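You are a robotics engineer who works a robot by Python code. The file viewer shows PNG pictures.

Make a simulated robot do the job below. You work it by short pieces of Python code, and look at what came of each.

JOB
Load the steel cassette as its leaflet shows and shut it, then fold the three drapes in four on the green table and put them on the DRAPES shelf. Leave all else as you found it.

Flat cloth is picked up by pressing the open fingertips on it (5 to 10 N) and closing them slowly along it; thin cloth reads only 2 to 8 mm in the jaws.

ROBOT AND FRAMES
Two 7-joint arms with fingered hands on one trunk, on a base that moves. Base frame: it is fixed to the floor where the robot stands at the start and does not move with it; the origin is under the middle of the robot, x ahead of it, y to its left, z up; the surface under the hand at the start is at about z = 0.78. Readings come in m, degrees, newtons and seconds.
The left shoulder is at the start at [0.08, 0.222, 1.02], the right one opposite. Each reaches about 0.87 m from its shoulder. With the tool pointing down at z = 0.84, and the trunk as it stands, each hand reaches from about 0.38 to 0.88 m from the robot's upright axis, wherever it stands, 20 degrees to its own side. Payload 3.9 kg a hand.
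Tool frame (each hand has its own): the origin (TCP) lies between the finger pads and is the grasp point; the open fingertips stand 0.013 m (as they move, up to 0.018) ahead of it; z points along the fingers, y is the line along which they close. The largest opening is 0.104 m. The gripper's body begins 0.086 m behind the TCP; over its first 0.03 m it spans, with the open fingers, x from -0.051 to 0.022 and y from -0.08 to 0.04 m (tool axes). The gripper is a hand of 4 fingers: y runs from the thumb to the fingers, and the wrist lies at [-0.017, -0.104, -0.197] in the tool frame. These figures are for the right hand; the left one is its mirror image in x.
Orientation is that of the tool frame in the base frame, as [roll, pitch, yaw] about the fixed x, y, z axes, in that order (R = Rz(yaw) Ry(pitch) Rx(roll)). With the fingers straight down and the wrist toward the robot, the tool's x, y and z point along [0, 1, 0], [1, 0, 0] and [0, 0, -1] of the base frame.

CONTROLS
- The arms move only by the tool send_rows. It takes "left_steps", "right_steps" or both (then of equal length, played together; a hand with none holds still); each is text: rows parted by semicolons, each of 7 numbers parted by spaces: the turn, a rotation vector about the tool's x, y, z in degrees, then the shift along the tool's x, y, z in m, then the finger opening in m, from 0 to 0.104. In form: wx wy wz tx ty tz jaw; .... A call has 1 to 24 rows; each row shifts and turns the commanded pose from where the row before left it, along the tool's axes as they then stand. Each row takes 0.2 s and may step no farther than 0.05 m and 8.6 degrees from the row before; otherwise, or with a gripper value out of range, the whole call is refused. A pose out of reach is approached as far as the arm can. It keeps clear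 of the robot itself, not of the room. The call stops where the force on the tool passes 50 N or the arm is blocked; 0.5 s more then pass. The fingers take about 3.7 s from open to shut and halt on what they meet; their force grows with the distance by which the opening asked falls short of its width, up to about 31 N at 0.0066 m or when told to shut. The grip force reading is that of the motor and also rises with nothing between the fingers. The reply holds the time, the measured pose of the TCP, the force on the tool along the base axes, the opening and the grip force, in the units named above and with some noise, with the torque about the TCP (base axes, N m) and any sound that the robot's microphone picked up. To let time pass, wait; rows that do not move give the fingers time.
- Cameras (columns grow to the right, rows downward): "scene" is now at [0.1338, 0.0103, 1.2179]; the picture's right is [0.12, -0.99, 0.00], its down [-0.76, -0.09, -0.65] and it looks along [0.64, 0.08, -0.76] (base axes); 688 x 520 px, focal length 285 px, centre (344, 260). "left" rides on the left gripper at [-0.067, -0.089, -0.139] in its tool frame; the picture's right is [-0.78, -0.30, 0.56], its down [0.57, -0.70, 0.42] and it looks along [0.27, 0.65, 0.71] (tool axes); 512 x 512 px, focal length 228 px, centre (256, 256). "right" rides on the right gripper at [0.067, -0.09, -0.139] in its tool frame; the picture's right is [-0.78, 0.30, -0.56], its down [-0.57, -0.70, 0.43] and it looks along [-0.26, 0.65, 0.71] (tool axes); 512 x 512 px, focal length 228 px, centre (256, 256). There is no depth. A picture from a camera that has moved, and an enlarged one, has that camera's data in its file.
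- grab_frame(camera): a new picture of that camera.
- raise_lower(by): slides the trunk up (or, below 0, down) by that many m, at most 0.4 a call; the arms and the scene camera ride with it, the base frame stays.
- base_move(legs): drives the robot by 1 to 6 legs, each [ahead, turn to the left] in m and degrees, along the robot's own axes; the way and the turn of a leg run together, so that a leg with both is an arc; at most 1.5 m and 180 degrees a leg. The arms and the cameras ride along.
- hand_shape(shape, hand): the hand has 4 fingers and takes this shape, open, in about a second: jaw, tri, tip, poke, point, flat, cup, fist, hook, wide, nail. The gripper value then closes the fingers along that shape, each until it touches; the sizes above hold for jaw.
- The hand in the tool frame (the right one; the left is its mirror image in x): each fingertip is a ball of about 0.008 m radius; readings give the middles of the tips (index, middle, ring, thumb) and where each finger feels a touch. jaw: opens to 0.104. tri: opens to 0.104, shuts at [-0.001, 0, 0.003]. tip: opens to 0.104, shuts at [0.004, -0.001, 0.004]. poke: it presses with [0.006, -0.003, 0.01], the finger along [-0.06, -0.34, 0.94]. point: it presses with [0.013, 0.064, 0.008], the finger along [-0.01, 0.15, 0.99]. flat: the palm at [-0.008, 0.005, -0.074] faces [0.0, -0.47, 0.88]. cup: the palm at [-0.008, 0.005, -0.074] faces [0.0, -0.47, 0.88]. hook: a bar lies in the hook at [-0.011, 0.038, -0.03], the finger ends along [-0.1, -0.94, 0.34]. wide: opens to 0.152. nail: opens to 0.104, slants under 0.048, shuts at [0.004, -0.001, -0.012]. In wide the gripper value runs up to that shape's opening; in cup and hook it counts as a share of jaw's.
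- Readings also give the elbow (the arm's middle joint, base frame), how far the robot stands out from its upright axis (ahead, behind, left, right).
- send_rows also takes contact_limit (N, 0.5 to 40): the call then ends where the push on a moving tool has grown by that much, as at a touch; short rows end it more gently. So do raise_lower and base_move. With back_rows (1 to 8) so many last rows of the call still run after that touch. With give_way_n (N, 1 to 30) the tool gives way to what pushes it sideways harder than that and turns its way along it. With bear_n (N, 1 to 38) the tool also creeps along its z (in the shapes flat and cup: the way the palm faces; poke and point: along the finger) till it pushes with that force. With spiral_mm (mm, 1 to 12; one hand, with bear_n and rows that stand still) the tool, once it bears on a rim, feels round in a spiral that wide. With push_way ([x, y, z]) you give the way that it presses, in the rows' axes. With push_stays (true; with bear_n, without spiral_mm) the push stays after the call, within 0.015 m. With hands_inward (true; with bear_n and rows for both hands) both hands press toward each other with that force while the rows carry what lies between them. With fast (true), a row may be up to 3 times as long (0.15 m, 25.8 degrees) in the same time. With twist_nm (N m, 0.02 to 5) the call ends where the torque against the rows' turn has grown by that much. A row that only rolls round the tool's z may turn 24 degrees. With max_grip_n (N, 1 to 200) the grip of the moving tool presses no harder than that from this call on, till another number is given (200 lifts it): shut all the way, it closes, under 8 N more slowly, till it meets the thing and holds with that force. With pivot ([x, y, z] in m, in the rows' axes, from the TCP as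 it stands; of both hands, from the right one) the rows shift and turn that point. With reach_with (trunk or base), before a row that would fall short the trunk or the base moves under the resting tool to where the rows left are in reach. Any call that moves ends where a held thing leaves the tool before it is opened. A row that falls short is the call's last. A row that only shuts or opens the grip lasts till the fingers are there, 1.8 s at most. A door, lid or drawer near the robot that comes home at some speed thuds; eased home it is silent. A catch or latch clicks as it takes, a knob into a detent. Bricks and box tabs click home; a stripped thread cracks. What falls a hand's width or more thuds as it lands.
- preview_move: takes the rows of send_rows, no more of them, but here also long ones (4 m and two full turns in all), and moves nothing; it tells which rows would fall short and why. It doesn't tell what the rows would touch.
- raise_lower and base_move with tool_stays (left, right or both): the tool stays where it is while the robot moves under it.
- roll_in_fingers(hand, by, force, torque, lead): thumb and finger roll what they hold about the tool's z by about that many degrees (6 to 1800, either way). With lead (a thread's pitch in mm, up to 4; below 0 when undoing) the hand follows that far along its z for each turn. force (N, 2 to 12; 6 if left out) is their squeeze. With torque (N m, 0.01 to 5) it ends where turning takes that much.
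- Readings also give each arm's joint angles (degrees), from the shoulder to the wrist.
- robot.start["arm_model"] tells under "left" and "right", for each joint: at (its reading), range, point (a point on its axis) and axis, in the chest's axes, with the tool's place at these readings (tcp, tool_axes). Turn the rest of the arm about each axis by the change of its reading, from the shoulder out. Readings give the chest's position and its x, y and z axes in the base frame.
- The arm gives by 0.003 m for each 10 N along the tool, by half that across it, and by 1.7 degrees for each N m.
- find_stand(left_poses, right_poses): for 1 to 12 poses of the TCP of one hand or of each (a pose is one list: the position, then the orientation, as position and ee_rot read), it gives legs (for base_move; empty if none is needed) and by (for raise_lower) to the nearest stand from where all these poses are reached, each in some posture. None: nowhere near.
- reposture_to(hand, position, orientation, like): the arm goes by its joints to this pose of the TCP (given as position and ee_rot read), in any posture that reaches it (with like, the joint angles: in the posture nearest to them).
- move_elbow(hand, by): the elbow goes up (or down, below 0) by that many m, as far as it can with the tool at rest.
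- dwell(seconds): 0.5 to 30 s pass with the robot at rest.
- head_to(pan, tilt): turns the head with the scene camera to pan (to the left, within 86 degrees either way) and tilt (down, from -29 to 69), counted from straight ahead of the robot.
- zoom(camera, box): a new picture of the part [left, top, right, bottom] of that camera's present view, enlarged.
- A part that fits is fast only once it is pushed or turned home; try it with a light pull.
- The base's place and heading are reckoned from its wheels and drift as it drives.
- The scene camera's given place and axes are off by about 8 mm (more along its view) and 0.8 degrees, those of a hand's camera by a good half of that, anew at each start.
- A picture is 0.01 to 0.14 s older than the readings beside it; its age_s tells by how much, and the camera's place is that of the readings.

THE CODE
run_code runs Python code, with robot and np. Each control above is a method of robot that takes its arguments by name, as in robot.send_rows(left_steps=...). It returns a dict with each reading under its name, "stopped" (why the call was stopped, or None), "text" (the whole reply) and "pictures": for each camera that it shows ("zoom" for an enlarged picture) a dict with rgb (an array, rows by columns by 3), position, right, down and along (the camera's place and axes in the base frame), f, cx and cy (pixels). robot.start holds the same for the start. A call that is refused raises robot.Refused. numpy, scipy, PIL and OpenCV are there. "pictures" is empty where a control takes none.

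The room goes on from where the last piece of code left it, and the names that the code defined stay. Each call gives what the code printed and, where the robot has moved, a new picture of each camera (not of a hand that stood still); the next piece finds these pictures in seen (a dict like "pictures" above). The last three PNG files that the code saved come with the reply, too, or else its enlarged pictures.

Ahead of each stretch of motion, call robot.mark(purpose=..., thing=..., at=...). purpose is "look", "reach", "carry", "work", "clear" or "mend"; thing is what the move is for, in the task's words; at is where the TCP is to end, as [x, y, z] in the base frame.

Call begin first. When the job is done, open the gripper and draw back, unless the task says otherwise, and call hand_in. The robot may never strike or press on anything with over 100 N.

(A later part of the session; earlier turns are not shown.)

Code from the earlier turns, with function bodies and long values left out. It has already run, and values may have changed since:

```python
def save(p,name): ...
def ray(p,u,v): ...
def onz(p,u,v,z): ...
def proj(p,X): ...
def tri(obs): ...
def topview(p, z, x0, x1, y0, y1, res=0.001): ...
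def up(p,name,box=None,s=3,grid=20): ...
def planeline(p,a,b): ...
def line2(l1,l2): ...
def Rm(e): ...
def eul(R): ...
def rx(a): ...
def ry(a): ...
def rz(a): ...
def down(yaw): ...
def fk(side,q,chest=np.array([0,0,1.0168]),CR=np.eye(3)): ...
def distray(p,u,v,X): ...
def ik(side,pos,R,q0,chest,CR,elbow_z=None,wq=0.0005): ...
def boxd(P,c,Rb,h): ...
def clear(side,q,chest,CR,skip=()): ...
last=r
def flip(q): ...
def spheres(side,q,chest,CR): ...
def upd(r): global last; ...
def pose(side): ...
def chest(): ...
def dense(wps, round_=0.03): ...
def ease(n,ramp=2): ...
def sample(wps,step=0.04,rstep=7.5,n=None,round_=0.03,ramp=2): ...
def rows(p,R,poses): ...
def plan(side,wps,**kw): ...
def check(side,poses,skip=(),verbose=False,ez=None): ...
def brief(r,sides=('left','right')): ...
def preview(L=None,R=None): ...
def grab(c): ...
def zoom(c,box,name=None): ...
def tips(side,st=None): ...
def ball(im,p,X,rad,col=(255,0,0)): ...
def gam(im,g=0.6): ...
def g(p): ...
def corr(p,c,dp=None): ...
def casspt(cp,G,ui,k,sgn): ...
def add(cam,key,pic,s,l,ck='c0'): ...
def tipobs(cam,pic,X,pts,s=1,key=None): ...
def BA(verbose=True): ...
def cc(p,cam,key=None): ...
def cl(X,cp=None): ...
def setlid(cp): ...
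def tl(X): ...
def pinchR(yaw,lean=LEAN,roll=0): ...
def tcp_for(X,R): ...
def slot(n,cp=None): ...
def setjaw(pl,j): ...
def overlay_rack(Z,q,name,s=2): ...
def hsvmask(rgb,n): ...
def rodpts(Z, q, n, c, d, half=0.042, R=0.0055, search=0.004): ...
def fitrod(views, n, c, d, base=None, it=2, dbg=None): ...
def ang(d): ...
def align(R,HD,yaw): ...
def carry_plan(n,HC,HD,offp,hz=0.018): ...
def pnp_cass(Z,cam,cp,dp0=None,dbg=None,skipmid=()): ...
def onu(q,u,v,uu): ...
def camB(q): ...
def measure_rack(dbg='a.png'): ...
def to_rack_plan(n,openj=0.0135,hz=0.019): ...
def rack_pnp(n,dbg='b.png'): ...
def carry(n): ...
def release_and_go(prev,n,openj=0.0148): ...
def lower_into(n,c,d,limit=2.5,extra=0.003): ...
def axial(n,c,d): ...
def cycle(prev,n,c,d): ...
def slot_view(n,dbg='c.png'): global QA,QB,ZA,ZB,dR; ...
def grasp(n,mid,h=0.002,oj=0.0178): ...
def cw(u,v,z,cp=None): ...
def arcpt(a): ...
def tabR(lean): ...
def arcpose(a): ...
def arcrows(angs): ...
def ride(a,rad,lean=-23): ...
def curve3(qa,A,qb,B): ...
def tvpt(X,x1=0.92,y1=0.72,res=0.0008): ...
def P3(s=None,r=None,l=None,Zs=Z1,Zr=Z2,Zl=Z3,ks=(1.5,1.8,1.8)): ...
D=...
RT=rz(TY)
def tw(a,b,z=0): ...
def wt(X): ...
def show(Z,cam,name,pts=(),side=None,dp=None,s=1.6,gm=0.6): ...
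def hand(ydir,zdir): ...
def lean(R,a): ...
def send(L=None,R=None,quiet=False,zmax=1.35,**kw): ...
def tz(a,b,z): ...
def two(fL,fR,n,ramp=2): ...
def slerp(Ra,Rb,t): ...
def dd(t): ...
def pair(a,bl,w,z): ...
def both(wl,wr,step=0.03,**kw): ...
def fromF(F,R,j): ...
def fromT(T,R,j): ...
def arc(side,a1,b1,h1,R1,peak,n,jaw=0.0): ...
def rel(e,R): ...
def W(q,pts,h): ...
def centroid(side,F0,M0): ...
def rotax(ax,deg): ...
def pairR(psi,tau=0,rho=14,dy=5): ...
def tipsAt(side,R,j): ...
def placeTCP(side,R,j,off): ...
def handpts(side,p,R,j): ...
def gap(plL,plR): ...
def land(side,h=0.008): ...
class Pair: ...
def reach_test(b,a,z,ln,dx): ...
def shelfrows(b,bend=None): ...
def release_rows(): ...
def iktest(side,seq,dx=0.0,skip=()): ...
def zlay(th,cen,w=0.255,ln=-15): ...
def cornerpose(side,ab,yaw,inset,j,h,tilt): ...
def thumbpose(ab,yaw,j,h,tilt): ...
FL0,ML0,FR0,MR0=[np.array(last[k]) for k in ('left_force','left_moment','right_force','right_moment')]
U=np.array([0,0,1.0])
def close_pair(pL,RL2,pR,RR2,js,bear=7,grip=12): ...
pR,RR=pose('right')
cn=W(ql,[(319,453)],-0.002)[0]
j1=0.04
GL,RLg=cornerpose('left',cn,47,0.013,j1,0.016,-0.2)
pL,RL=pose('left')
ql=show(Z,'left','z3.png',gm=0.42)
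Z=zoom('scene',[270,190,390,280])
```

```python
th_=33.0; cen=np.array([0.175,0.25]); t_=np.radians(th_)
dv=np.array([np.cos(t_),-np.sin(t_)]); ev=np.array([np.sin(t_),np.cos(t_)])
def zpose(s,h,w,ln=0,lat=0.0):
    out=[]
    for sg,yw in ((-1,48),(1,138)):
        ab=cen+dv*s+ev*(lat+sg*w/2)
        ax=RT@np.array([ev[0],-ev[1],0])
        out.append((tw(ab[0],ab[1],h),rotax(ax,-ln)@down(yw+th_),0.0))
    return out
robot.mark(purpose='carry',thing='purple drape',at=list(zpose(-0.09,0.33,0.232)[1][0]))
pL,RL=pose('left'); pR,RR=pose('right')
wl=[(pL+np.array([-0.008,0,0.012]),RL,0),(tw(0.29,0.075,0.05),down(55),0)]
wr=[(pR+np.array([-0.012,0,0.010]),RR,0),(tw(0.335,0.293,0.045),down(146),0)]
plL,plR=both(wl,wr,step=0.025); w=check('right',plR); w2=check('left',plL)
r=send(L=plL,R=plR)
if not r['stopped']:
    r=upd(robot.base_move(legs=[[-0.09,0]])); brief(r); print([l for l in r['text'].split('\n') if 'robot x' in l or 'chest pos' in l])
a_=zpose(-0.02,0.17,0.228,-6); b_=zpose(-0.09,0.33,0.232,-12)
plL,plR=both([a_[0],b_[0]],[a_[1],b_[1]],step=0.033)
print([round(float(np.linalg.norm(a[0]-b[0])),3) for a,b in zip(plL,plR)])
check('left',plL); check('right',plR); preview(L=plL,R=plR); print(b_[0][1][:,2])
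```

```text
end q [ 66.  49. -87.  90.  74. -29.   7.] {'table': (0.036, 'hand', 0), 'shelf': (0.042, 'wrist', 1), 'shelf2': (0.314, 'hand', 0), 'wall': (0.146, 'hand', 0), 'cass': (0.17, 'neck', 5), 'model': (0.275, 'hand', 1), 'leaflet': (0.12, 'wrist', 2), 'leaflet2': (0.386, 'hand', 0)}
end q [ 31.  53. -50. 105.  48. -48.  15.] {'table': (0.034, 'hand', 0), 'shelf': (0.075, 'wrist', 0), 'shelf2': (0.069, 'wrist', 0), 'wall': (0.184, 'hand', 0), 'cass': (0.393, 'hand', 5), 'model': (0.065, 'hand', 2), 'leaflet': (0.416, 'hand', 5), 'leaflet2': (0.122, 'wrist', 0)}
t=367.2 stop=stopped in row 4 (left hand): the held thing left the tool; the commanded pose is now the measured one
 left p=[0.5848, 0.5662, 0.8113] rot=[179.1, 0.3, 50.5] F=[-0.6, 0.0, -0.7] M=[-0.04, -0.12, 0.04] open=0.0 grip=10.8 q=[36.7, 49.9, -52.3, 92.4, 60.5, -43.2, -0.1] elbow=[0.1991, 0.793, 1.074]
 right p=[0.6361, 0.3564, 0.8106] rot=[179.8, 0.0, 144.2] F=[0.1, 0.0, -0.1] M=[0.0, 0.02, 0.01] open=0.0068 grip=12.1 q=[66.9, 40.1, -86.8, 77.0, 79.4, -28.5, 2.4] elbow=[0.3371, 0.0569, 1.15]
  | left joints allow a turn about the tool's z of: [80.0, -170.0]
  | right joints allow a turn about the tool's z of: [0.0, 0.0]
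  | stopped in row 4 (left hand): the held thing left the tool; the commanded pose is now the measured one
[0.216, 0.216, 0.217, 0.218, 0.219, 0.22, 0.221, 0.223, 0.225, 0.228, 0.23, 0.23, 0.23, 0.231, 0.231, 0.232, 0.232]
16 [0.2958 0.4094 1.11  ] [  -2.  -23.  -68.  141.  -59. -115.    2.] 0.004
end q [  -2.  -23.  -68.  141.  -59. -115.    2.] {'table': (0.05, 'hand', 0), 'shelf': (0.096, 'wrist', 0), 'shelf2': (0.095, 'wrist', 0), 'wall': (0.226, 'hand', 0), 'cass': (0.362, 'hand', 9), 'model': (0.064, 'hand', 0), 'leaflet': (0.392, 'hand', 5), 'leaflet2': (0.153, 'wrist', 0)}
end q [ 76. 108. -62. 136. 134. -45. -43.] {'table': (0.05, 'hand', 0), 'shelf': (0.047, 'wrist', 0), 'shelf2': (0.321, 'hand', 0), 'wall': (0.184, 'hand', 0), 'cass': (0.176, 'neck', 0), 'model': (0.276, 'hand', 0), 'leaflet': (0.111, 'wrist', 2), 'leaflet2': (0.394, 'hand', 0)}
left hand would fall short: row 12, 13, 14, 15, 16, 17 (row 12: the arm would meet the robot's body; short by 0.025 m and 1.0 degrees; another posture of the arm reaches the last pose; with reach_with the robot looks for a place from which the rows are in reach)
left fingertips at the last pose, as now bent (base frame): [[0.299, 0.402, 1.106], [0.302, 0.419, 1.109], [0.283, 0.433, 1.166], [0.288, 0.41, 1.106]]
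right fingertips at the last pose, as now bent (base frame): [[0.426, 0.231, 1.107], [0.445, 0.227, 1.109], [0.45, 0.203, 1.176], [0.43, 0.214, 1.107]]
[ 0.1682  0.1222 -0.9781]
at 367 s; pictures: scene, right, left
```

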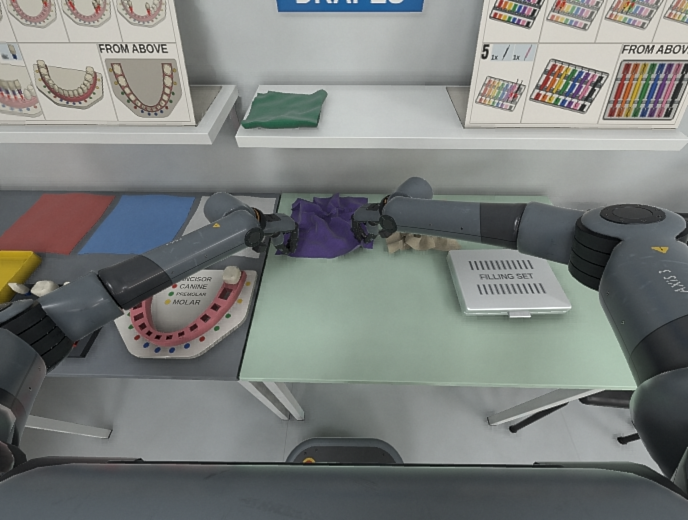

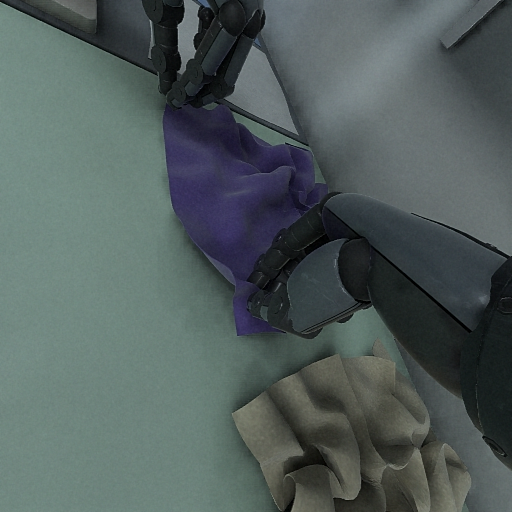

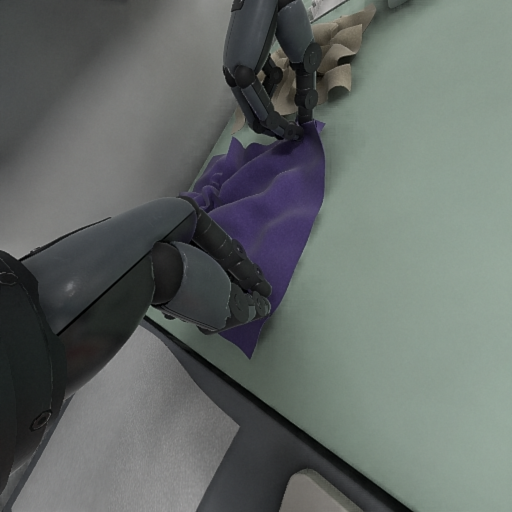

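```python
print(last['left_fingertips'])
Z=zoom('left',[180,230,340,390]); ql=show(Z,'left','z3.png',gm=0.42)
Z=zoom('right',[130,50,250,170]); qr=show(Z,'right','z2.png',gm=0.42)
Z=zoom('scene',[260,200,380,290]); qs=show(Z,'scene','z.png',dp=D['s8'],gm=0.5)
```

```text
[[-0.008, 0.0055, 0.0041], [0.0116, 0.0049, 0.0045], [0.0297, -0.0069, -0.0542], [0.0003, -0.007, 0.0036]]
at 367 s; pictures: z3.png, z2.png, z.png
```

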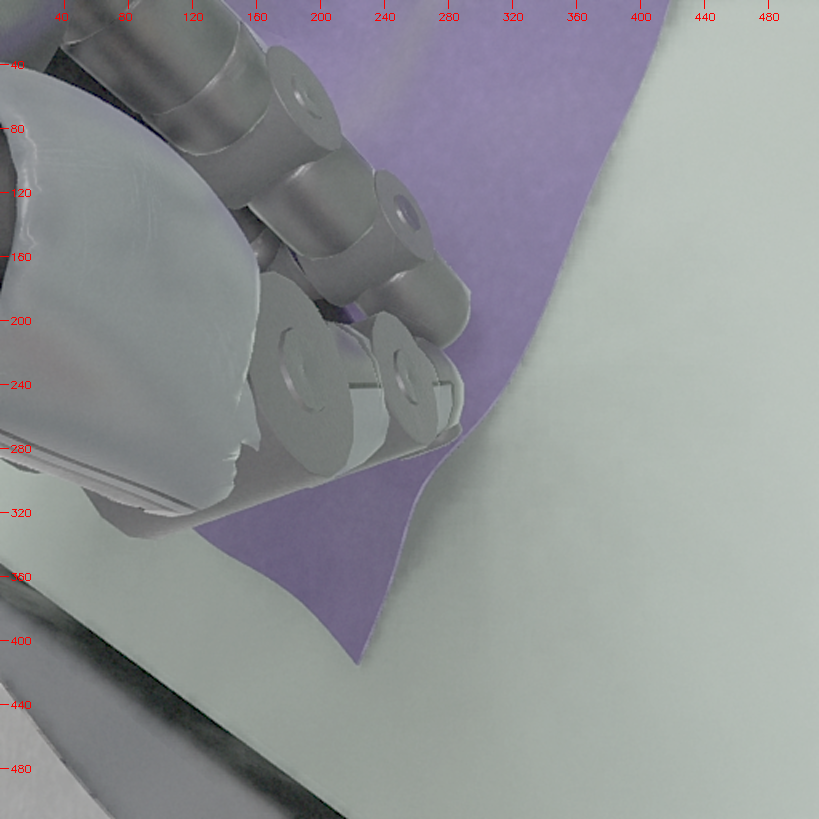

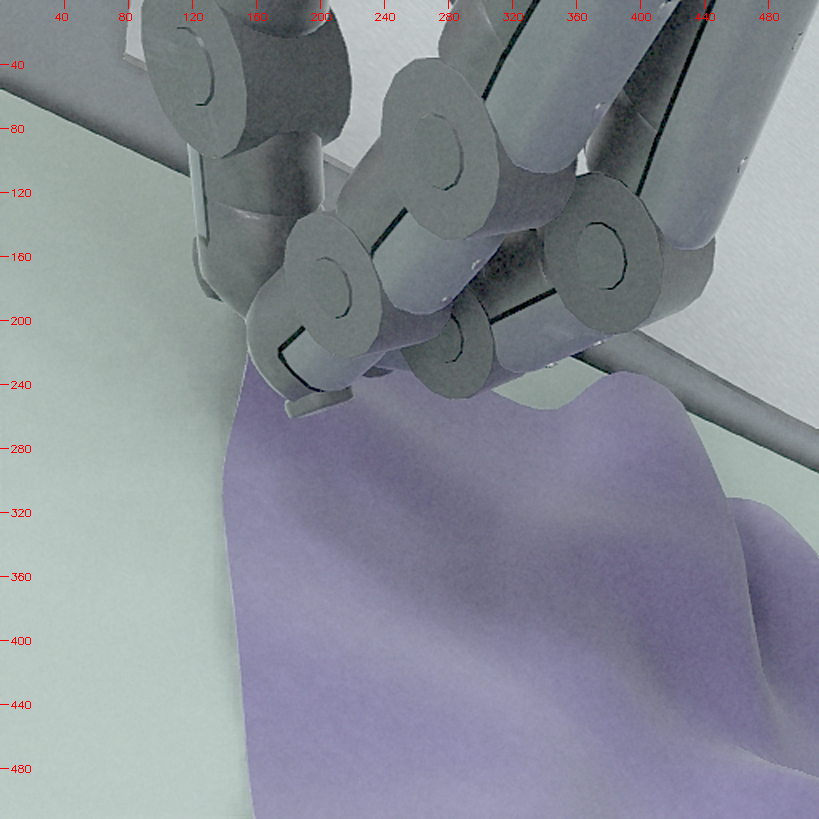

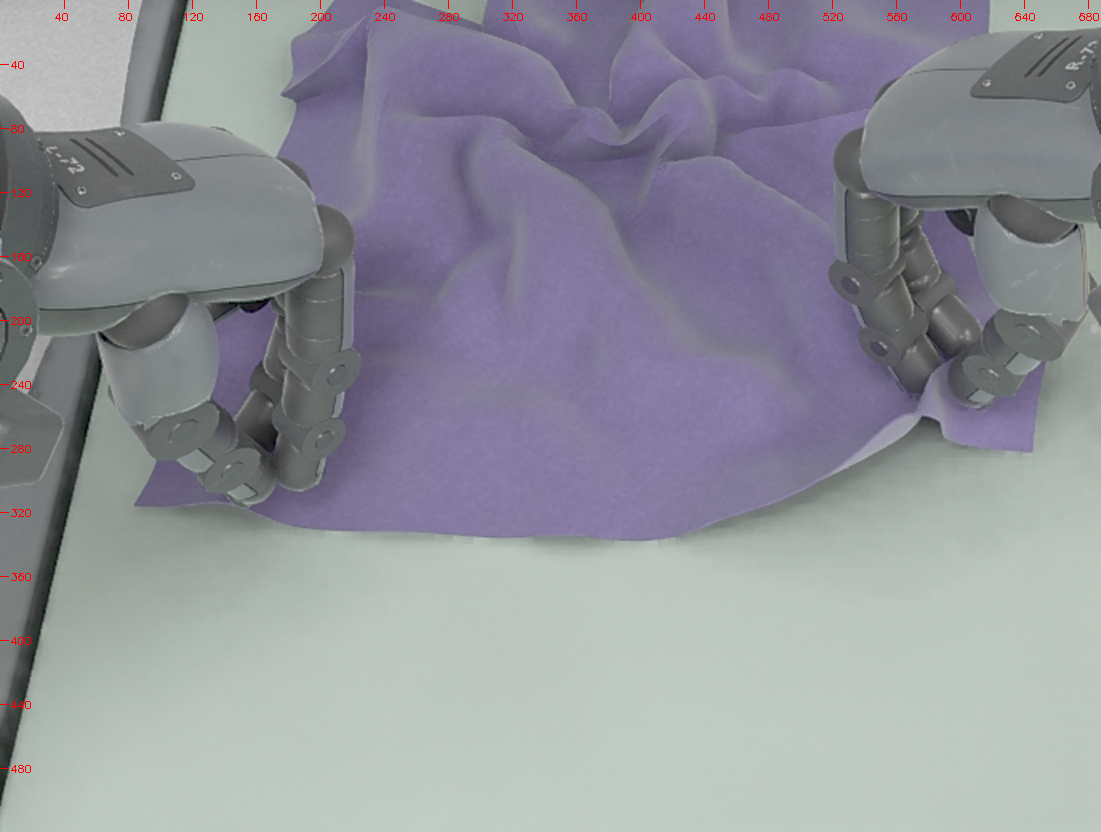

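```python
print(W(ql,[(224,415),(255,320),(330,200),(180,368),(120,330)],-0.002),W(qs,[(84,315),(200,330)],0.003))
cn=W(ql,[(224,415)],-0.002)[0]
j1=0.046
GL,RLg=cornerpose('left',cn,52,0.013,j1,0.016,-0.6)
pL,RL=pose('left'); print(wt(pL),wt(GL))
robot.mark(purpose='mend',thing='purple drape',at=list(GL))
r=send(L=[(pL+0.004*U,RL,0.012),(pL+0.005*U,RL,0.02),((pL+GL)/2+0.012*U,RLg,0.028),(GL+0.016*U,RLg,0.036),(GL+0.012*U,RLg,j1),(GL+0.006*U,RLg,j1),(GL,RLg,j1)],quiet=True)
pL,RL=pose('left')
r=send(L=[(pL,RL,j1)]*4,bear_n=9); print(centroid('left',FL0,ML0))
Z=zoom('left',[180,220,340,380]); ql=show(Z,'left','z3.png',gm=0.42)
```

```text
[[0.339, 0.014], [0.341, 0.04], [0.332, 0.078], [0.359, 0.019], [0.387, 0.02]] [[0.335, 0.021], [0.326, 0.079]]
[0.3331 0.0603 0.0313] [0.373  0.0435 0.016 ]
t=370.2 stop=None
 left p=[0.6238, 0.5841, 0.7946] rot=[179.5, -0.3, 51.9] F=[-2.2, 0.6, 8.8] M=[0.1, 0.07, 0.06] open=0.0464 grip=0.1 q=[41.4, 44.1, -52.9, 78.5, 65.7, -42.0, -8.0] elbow=[0.225, 0.767, 1.0721]
  | left_mean force: [-1.61, 0.38, 6.49]
  | left_touch: [-, -, -, [-0.0041, -0.0366, 0.0127]]
  | right_mean force: [0.18, -0.13, -0.02]
  | left joints allow a turn about the tool's z of: [50.0, -140.0]
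(array([-0.0023, -0.0264]), array([-1.5,  0.4,  9. ]))
at 370 s; pictures: scene, left, z3.png
```

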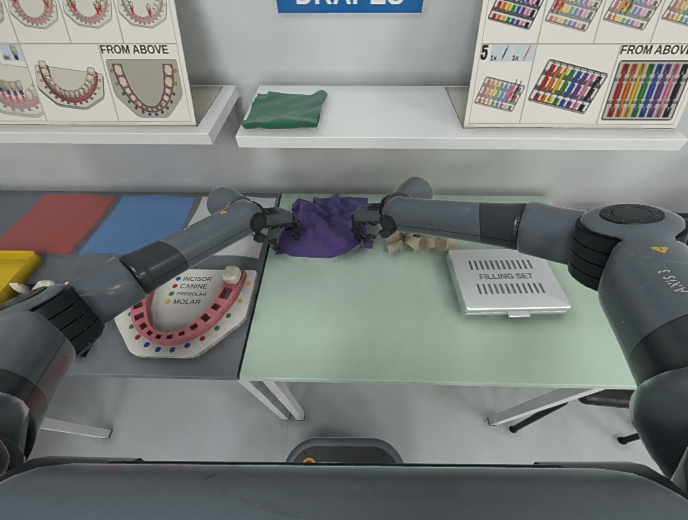

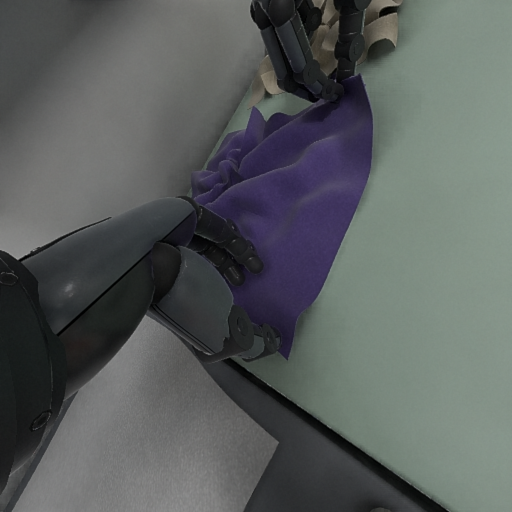

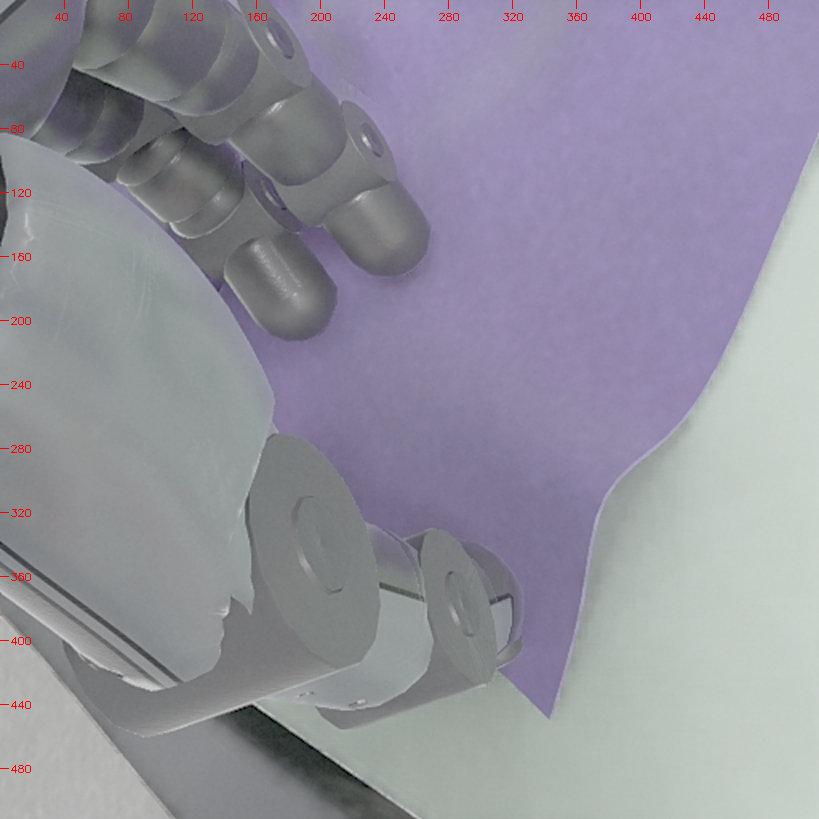

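```python
def gather_rows(side,j0,t0=0.2,t1=-3.0,frac=0.8,step=0.005):
    p,R=pose(side); yv=R[:,1]*np.array([1,1,0]); out=[]
    js=list(np.arange(j0-step,0.011,-step))+[0.0,0.0]
    for j in js:
        s=min(1,(j0-j)/(j0-0.008)); out.append((p+yv*s*(j0-0.008)/2*frac,R@rx(t0+(t1-t0)*s**1.3),float(j)))
    return out
r=send(L=gather_rows('left',j1),bear_n=9,max_grip_n=12); print(centroid('left',FL0,ML0),last['left_fingertips'])
Z=zoom('left',[200,240,320,360]); ql=show(Z,'left','z3.png',gm=0.42)
Z=zoom('right',[130,50,250,170]); qr=show(Z,'right','z2.png',gm=0.42)
Z=zoom('scene',[260,200,340,260]); qs=show(Z,'scene','z.png',dp=D['s8'],gm=0.5)
```

```text
t=372.3 stop=None
 left p=[0.6355, 0.5745, 0.7925] rot=[176.2, -0.1, 51.9] F=[-3.3, 0.6, 8.8] M=[-0.05, -0.1, 0.06] open=0.0124 grip=12.0 q=[41.4, 42.2, -52.3, 76.1, 66.4, -38.7, -10.1] elbow=[0.2279, 0.759, 1.0671]
  | left_touch: [-, -, -, [-0.0041, -0.0086, 0.0102]]
  | left joints allow a turn about the tool's z of: [40.0, -130.0]
(array([-0.0038, -0.0012]), array([-2.6,  0.4,  9. ])) [[-0.0075, 0.0096, 0.0023], [0.0103, 0.0078, 0.001], [0.0293, -0.0048, -0.064], [-0.0017, -0.006, 0.0002]]
at 373 s; pictures: scene, left, z3.png, z2.png, z.png
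```

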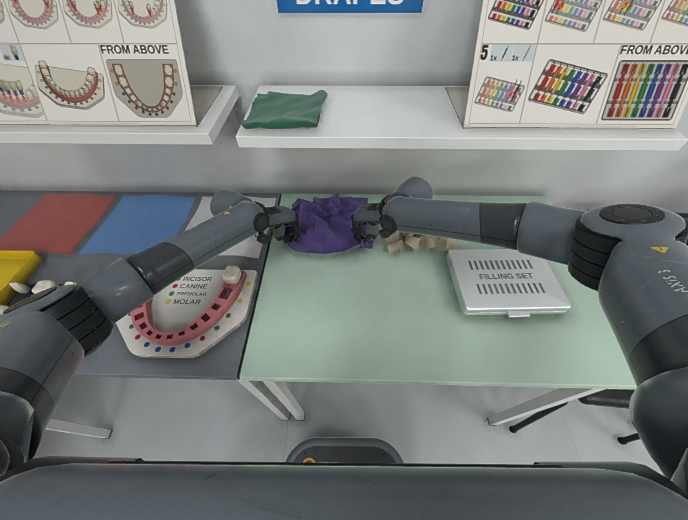

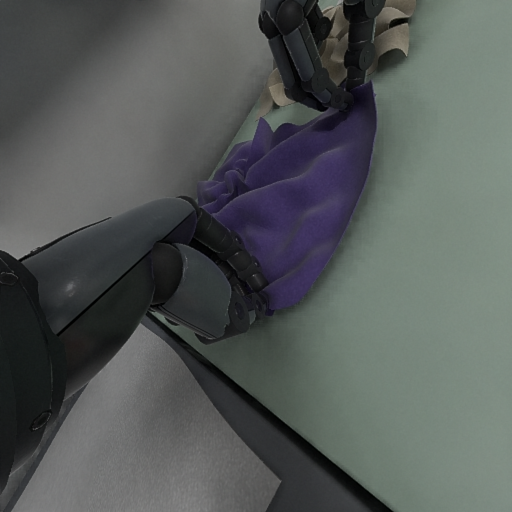

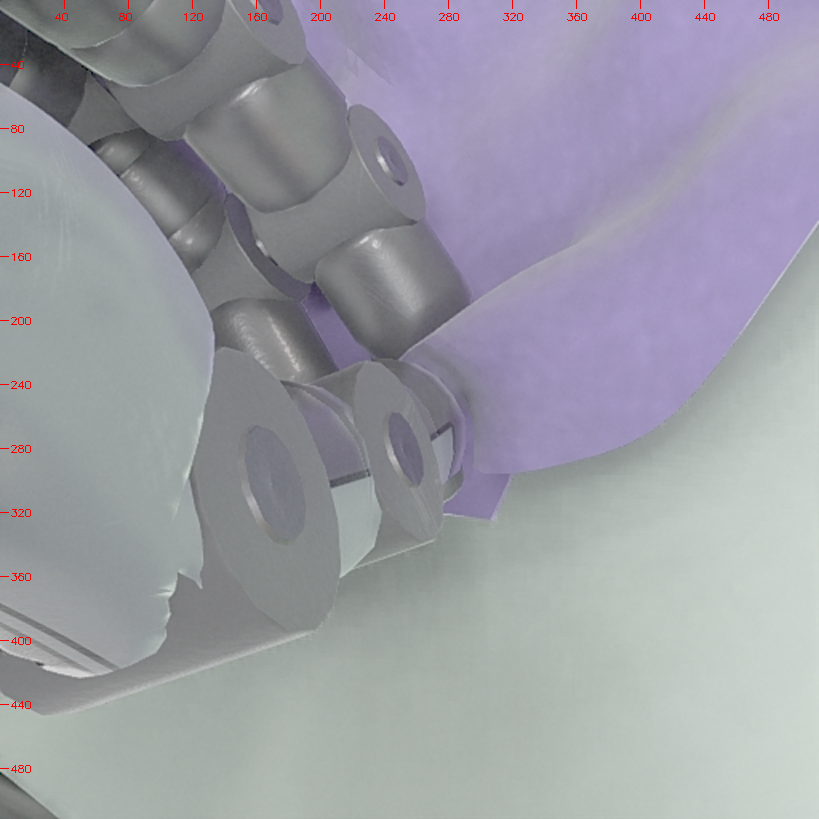

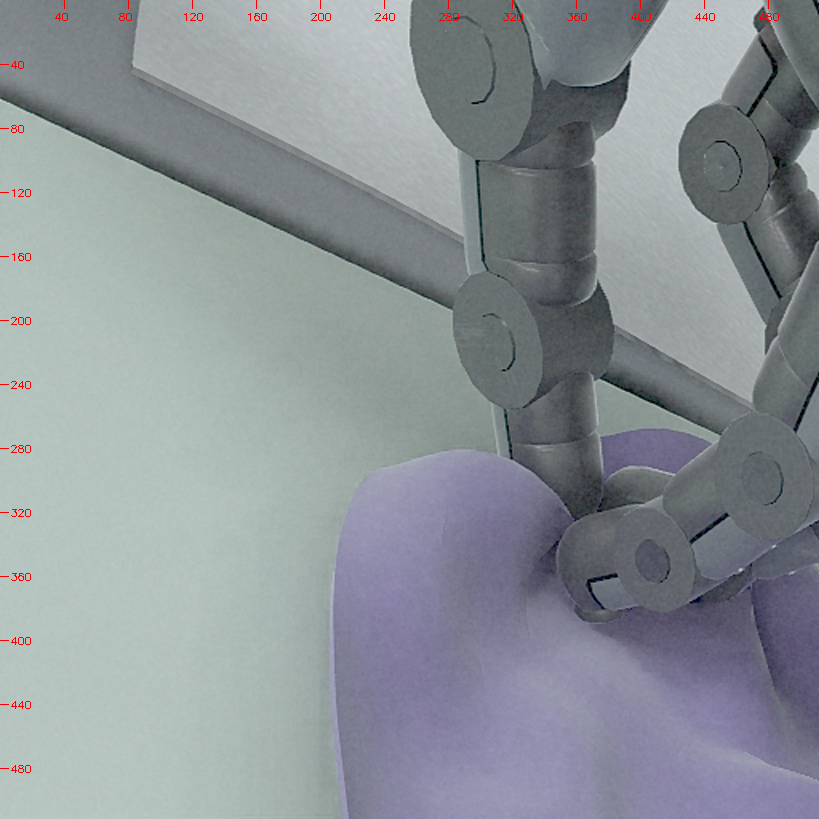

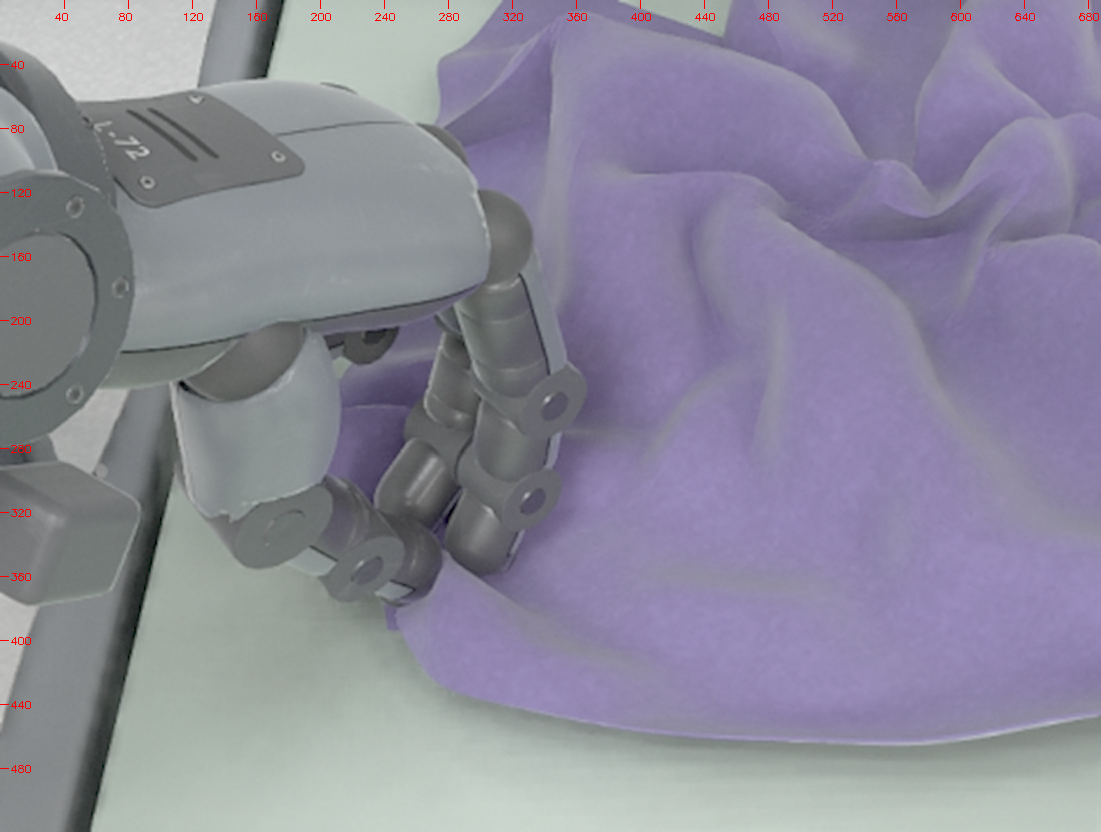

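```python
pL,RL=pose('left')
r=send(L=[(pL+dz*U,RL,0.0) for dz in (0.0015,0.003,0.006,0.011,0.018)]); print(last['left_fingertips'])
Z=zoom('left',[200,240,320,360]); ql=show(Z,'left','z3.png',gm=0.42)
Z=zoom('right',[150,50,270,170]); qr=show(Z,'right','z2.png',gm=0.42)
Z=zoom('scene',[260,200,340,260]); qs=show(Z,'scene','z.png',dp=D['s8'],gm=0.5)
```

```text
t=373.9 stop=None
 left p=[0.6352, 0.5752, 0.8045] rot=[176.2, -0.2, 51.9] F=[-0.7, 0.1, -0.4] M=[-0.04, -0.12, 0.02] open=0.0077 grip=11.8 q=[41.3, 43.6, -51.6, 78.6, 65.8, -39.9, -8.6] elbow=[0.2251, 0.765, 1.0709]
  | left joints allow a turn about the tool's z of: [50.0, -140.0]
[[-0.0081, 0.0101, 0.0029], [0.011, 0.0061, 0.0015], [0.0293, -0.0048, -0.064], [0.0, -0.0039, 0.0001]]
at 374 s; pictures: scene, left, z3.png, z2.png, z.png
```

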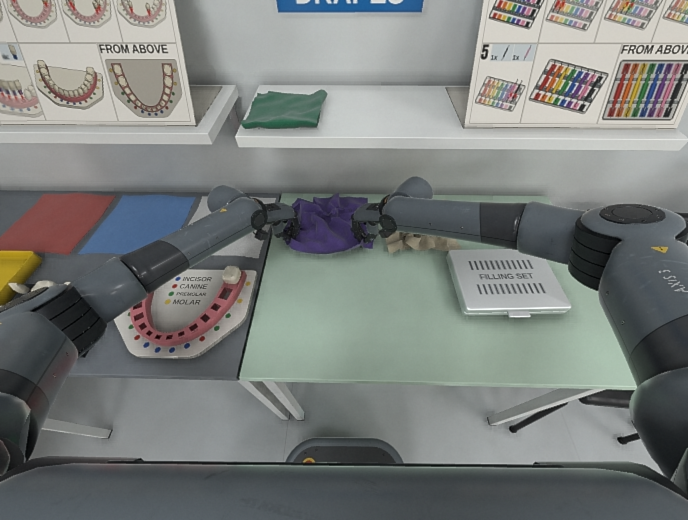

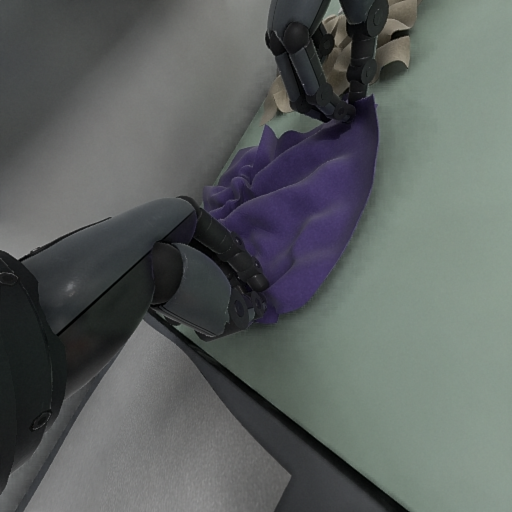

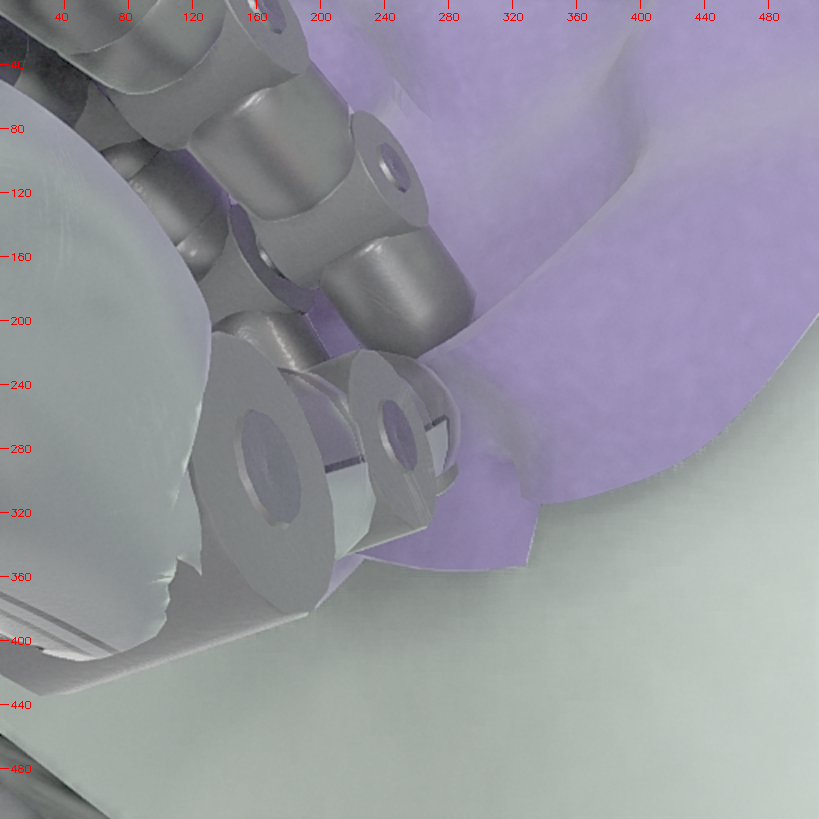

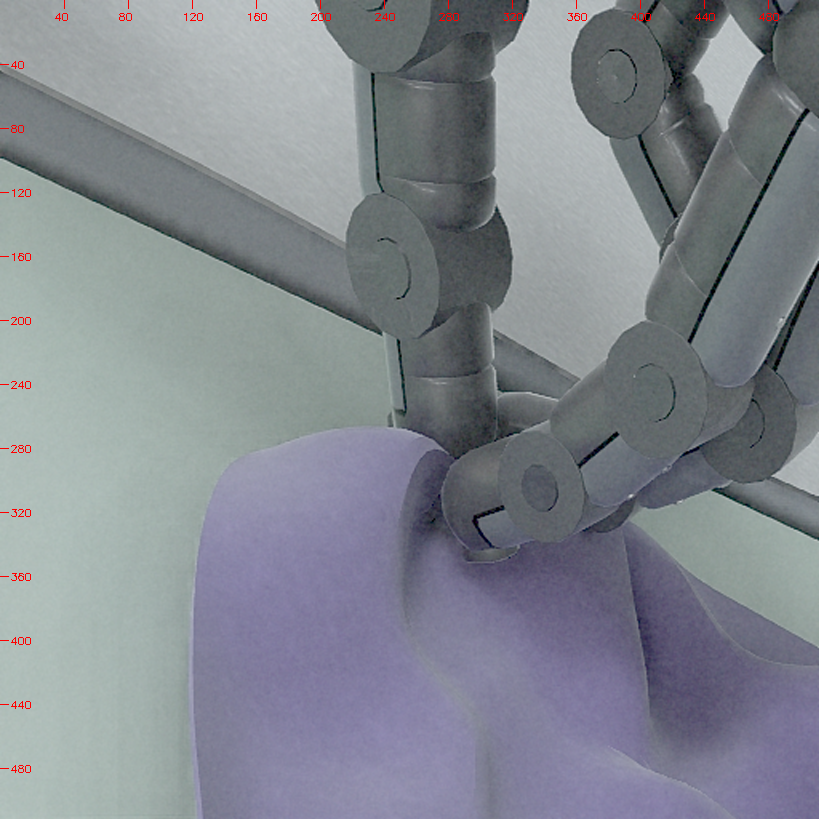

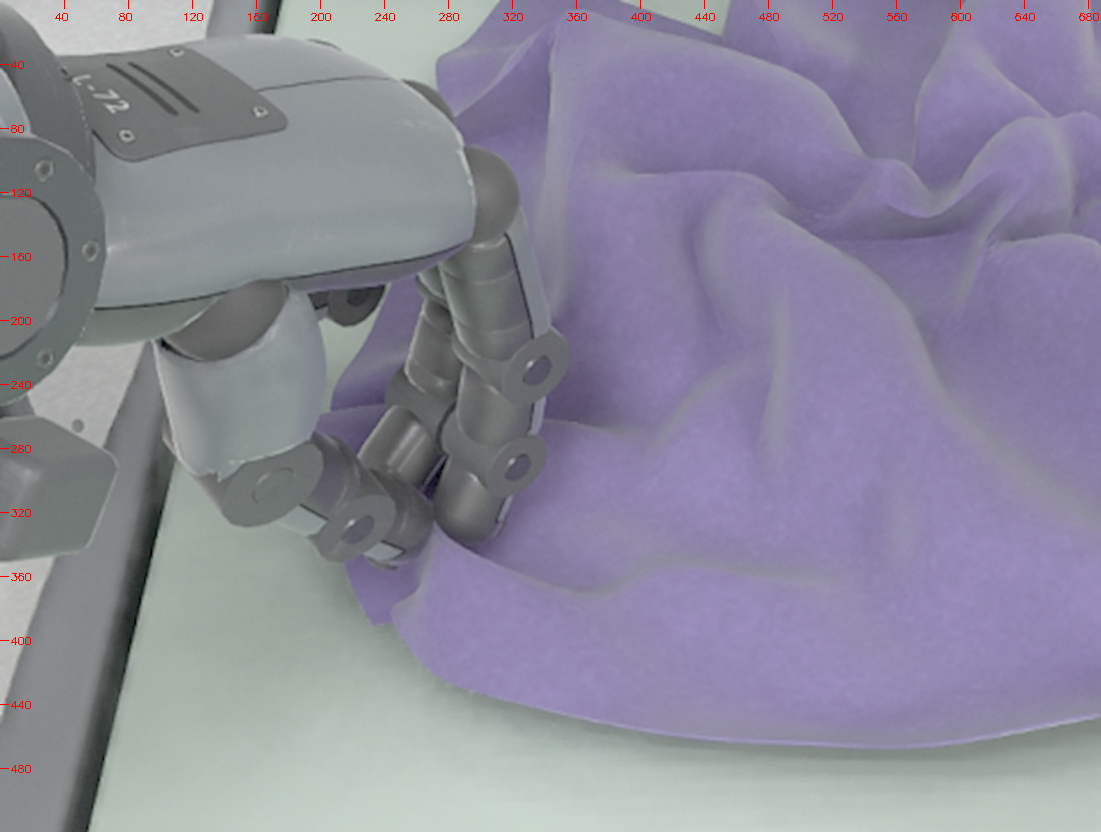

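```python
robot.mark(purpose='carry',thing='purple drape',at=list(zpose(-0.09,0.33,0.232)[1][0]))
pL,RL=pose('left'); pR,RR=pose('right')
wl=[(tw(0.30,0.075,0.05),down(56),0)]
wr=[(tw(0.34,0.29,0.045),down(146),0)]
plL,plR=both(wl,wr,step=0.02); w=check('right',plR); w2=check('left',plL)
r=send(L=plL,R=plR)
if not r['stopped']:
    r=upd(robot.base_move(legs=[[-0.09,0]])); brief(r); print([l for l in r['text'].split('\n') if 'robot x' in l or 'chest pos' in l])
Z=zoom('scene',[260,170,420,290]); qs=show(Z,'scene','z.png',dp=D['s8'],gm=0.5)
```

```text
end q [ 66.  48. -88.  89.  75. -28.   7.] {'table': (0.046, 'hand', 0), 'shelf': (0.048, 'wrist', 0), 'shelf2': (0.321, 'hand', 0), 'wall': (0.18, 'hand', 0), 'cass': (0.172, 'neck', 4), 'model': (0.276, 'hand', 0), 'leaflet': (0.121, 'wrist', 0), 'leaflet2': (0.394, 'hand', 0)}
end q [ 31.  51. -50. 103.  48. -48.  15.] {'table': (0.041, 'hand', 0), 'shelf': (0.073, 'wrist', 0), 'shelf2': (0.068, 'wrist', 0), 'wall': (0.175, 'hand', 0), 'cass': (0.393, 'hand', 6), 'model': (0.07, 'neck', 1), 'leaflet': (0.414, 'hand', 6), 'leaflet2': (0.124, 'wrist', 0)}
t=375.9 stop=None
 left p=[0.553, 0.5496, 0.8295] rot=[-179.9, 0.0, 55.9] F=[-0.6, 0.2, -0.7] M=[-0.05, -0.11, 0.03] open=0.0076 grip=12.2 q=[31.5, 51.5, -49.9, 103.0, 48.0, -48.5, 15.0] elbow=[0.1771, 0.8021, 1.066]
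 right p=[0.6036, 0.3367, 0.8249] rot=[180.0, -0.1, 146.0] F=[0.2, -0.3, -0.1] M=[0.03, 0.04, 0.01] open=0.0068 grip=12.2 q=[65.8, 48.4, -86.9, 89.0, 74.9, -28.8, 6.4] elbow=[0.323, 0.0191, 1.1629]
  | left joints allow a turn about the tool's z of: [170.0, -140.0]
  | right joints allow a turn about the tool's z of: [0.0, 0.0]
t=377.6 stop=None
 left p=[0.4625, 0.5439, 0.8288] rot=[-179.8, 0.0, 55.8] F=[-0.5, 0.0, -0.7] M=[-0.04, -0.1, 0.04] open=0.0076 grip=12.0 q=[31.5, 51.5, -49.9, 103.1, 48.0, -48.5, 15.0] elbow=[0.0861, 0.7972, 1.066]
 right p=[0.5127, 0.3309, 0.8238] rot=[-179.9, -0.2, 146.0] F=[0.3, 0.0, 0.0] M=[-0.01, 0.05, 0.01] open=0.0068 grip=12.2 q=[65.8, 48.4, -86.9, 89.0, 74.9, -28.8, 6.5] elbow=[0.2319, 0.0139, 1.163]
['robot x, y, heading: [-0.1177, 0.3634, 3.5]', 'chest position: [-0.1166, 0.3641, 1.2161]']
at 378 s; pictures: scene, right, left, z.png
```

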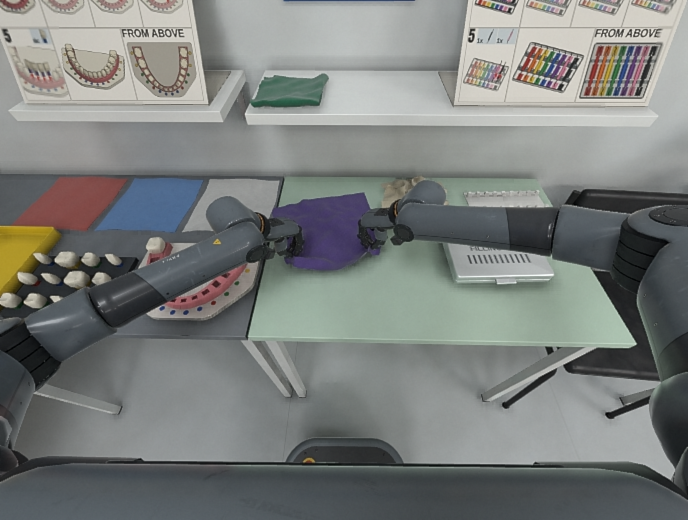

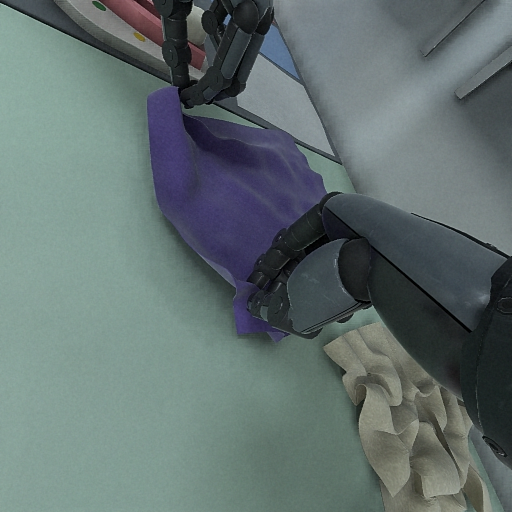

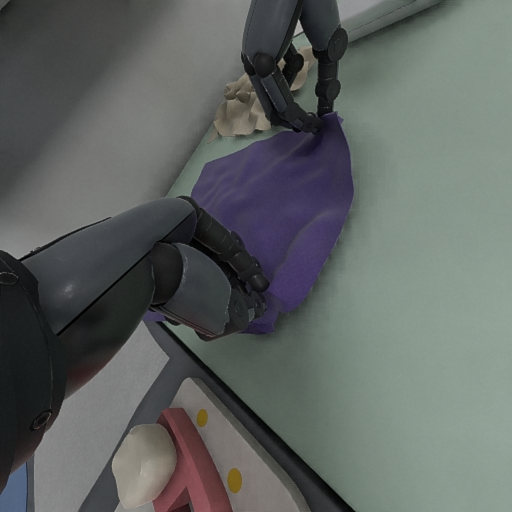

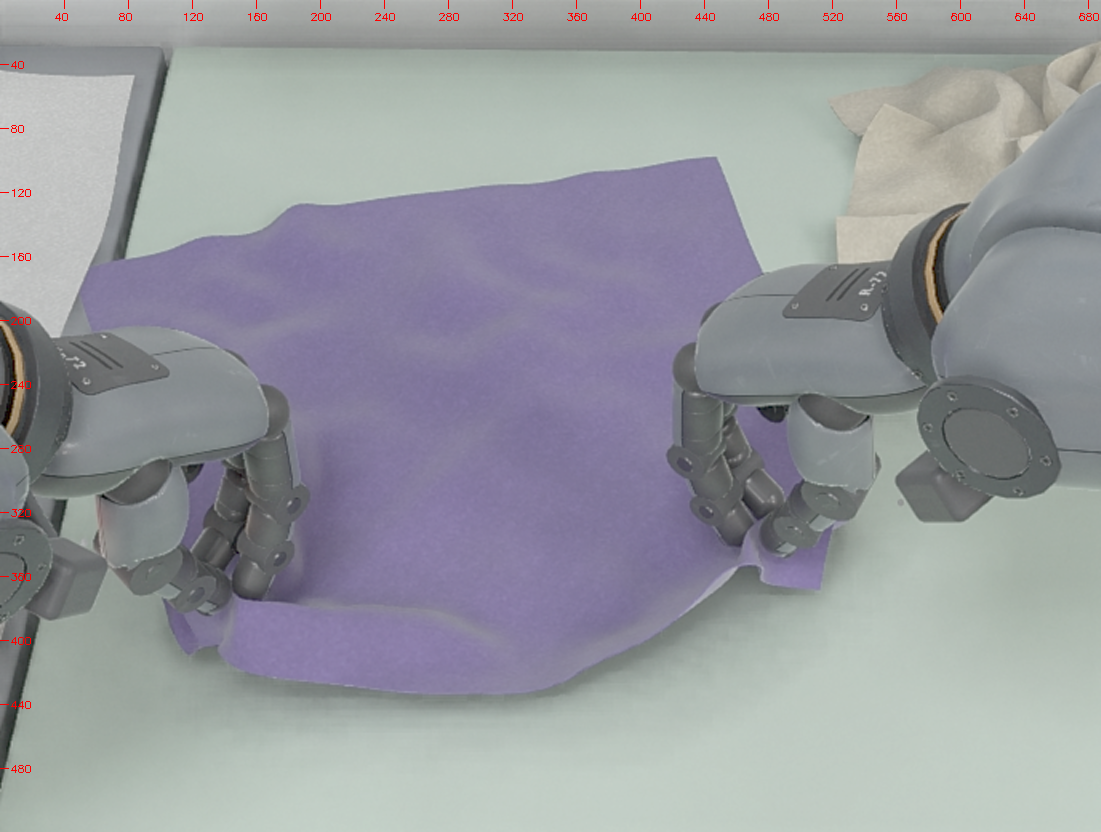

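```python
P=np.array(W(qs,[(447,98),(50,170),(520,345)],0.003)); print(P,np.linalg.norm(P[0]-P[1]), wt(pose('left')[0]),wt(pose('right')[0]))
print('table',W(cc(seen['scene'],'scene','s8'),[(248.5,339),(284,177.5)],0))
a_=zpose(0.0,0.17,0.226,-6); b_=zpose(-0.085,0.325,0.232,-12)
plL,plR=both([a_[0],b_[0]],[a_[1],b_[1]],step=0.033)
print([round(float(np.linalg.norm(a[0]-b[0])),3) for a,b in zip(plL,plR)])
check('left',plL); check('right',plR); preview(L=plL,R=plR)
```

```text
[[ 0.516  0.282]
 [ 0.43  -0.019]
 [ 0.265  0.324]] 0.3130447252390623 [0.2098 0.0762 0.0488] [0.2488 0.2915 0.0438]
table [[-0.004, 0.0], [0.598, -0.003]]
[0.219, 0.219, 0.22, 0.222, 0.225, 0.227, 0.228, 0.228, 0.229, 0.23, 0.231, 0.232, 0.232]
11 [0.3041 0.4152 1.0957] [  54.   39.  -52.  144.   30. -115.   70.] 0.01
12 [0.2999 0.4124 1.105 ] [  59.   40.  -53.  144.   36. -115.   74.] 0.012
end q [  59.   40.  -53.  144.   36. -115.   74.] {'table': (0.07, 'hand', 0), 'shelf': (0.192, 'hand', 1), 'shelf2': (0.21, 'wrist', 0), 'wall': (0.346, 'hand', 0), 'cass': (0.37, 'hand', 5), 'model': (0.077, 'hand', 0), 'leaflet': (0.398, 'hand', 7), 'leaflet2': (0.265, 'wrist', 0)}
end q [ 70.  89. -57. 117. 124. -51. -42.] {'table': (0.067, 'hand', 0), 'shelf': (0.11, 'hand', 5), 'shelf2': (0.346, 'hand', 1), 'wall': (0.304, 'hand', 0), 'cass': (0.175, 'neck', 0), 'model': (0.276, 'hand', 0), 'leaflet': (0.155, 'wrist', 4), 'leaflet2': (0.427, 'hand', 0)}
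left hand would fall short: row 12, 13 (row 12: joint 4, 6 at its end (1 is at the shoulder); short by 0.022 m and 1.0 degrees; another posture of the arm reaches the last pose; with reach_with the robot looks for a place from which the rows are in reach)
left fingertips at the last pose, as now bent (base frame): [[0.307, 0.403, 1.103], [0.306, 0.422, 1.107], [0.287, 0.435, 1.172], [0.294, 0.413, 1.105]]
right fingertips at the last pose, as now bent (base frame): [[0.429, 0.235, 1.102], [0.447, 0.231, 1.105], [0.453, 0.207, 1.172], [0.433, 0.218, 1.103]]
at 378 s; pictures: scene
```

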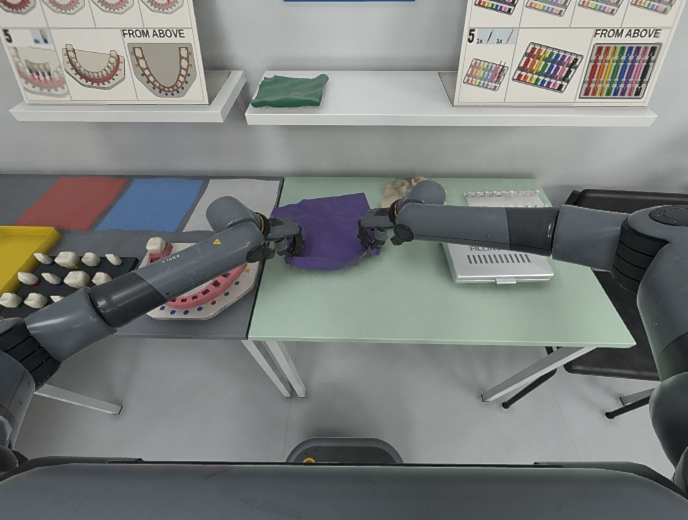

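```python
cen=np.array([0.19,0.25])
def zpose(s,h,w,ln=0,lat=0.0,yl=0,yr=0):
    out=[]
    for sg,yw in ((-1,48+yl),(1,138+yr)):
        ab=cen+dv*s+ev*(lat+sg*w/2)
        ax=RT@np.array([ev[0],-ev[1],0])
        out.append((tw(ab[0],ab[1],h),rotax(ax,-ln)@down(yw+th_),0.0))
    return out
for yl in (-25,):
    a_=zpose(0.0,0.17,0.226,-6,yl=yl,yr=-12); b_=zpose(-0.085,0.315,0.232,-10,yl=yl,yr=-12)
    plL,plR=both([a_[0],b_[0]],[a_[1],b_[1]],step=0.033)
    check('left',plL); check('right',plR); preview(L=plL,R=plR)
```

```text
end q [  42.   34.  -38.  144.   35. -106.   37.] {'table': (0.07, 'hand', 0), 'shelf': (0.189, 'hand', 1), 'shelf2': (0.206, 'wrist', 0), 'wall': (0.346, 'hand', 0), 'cass': (0.361, 'hand', 5), 'model': (0.078, 'hand', 0), 'leaflet': (0.38, 'hand', 7), 'leaflet2': (0.262, 'wrist', 0)}
end q [ 73.  89. -64. 118. 115. -45. -26.] {'table': (0.066, 'hand', 0), 'shelf': (0.096, 'hand', 5), 'shelf2': (0.346, 'hand', 1), 'wall': (0.303, 'hand', 0), 'cass': (0.175, 'neck', 0), 'model': (0.276, 'hand', 0), 'leaflet': (0.157, 'neck', 5), 'leaflet2': (0.426, 'hand', 1)}
every row is in reach
left fingertips at the last pose, as now bent (base frame): [[0.318, 0.401, 1.092], [0.324, 0.419, 1.097], [0.316, 0.434, 1.163], [0.31, 0.415, 1.096]]
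right fingertips at the last pose, as now bent (base frame): [[0.446, 0.237, 1.093], [0.464, 0.229, 1.095], [0.467, 0.203, 1.16], [0.447, 0.219, 1.093]]
at 378 s; pictures: scene
```

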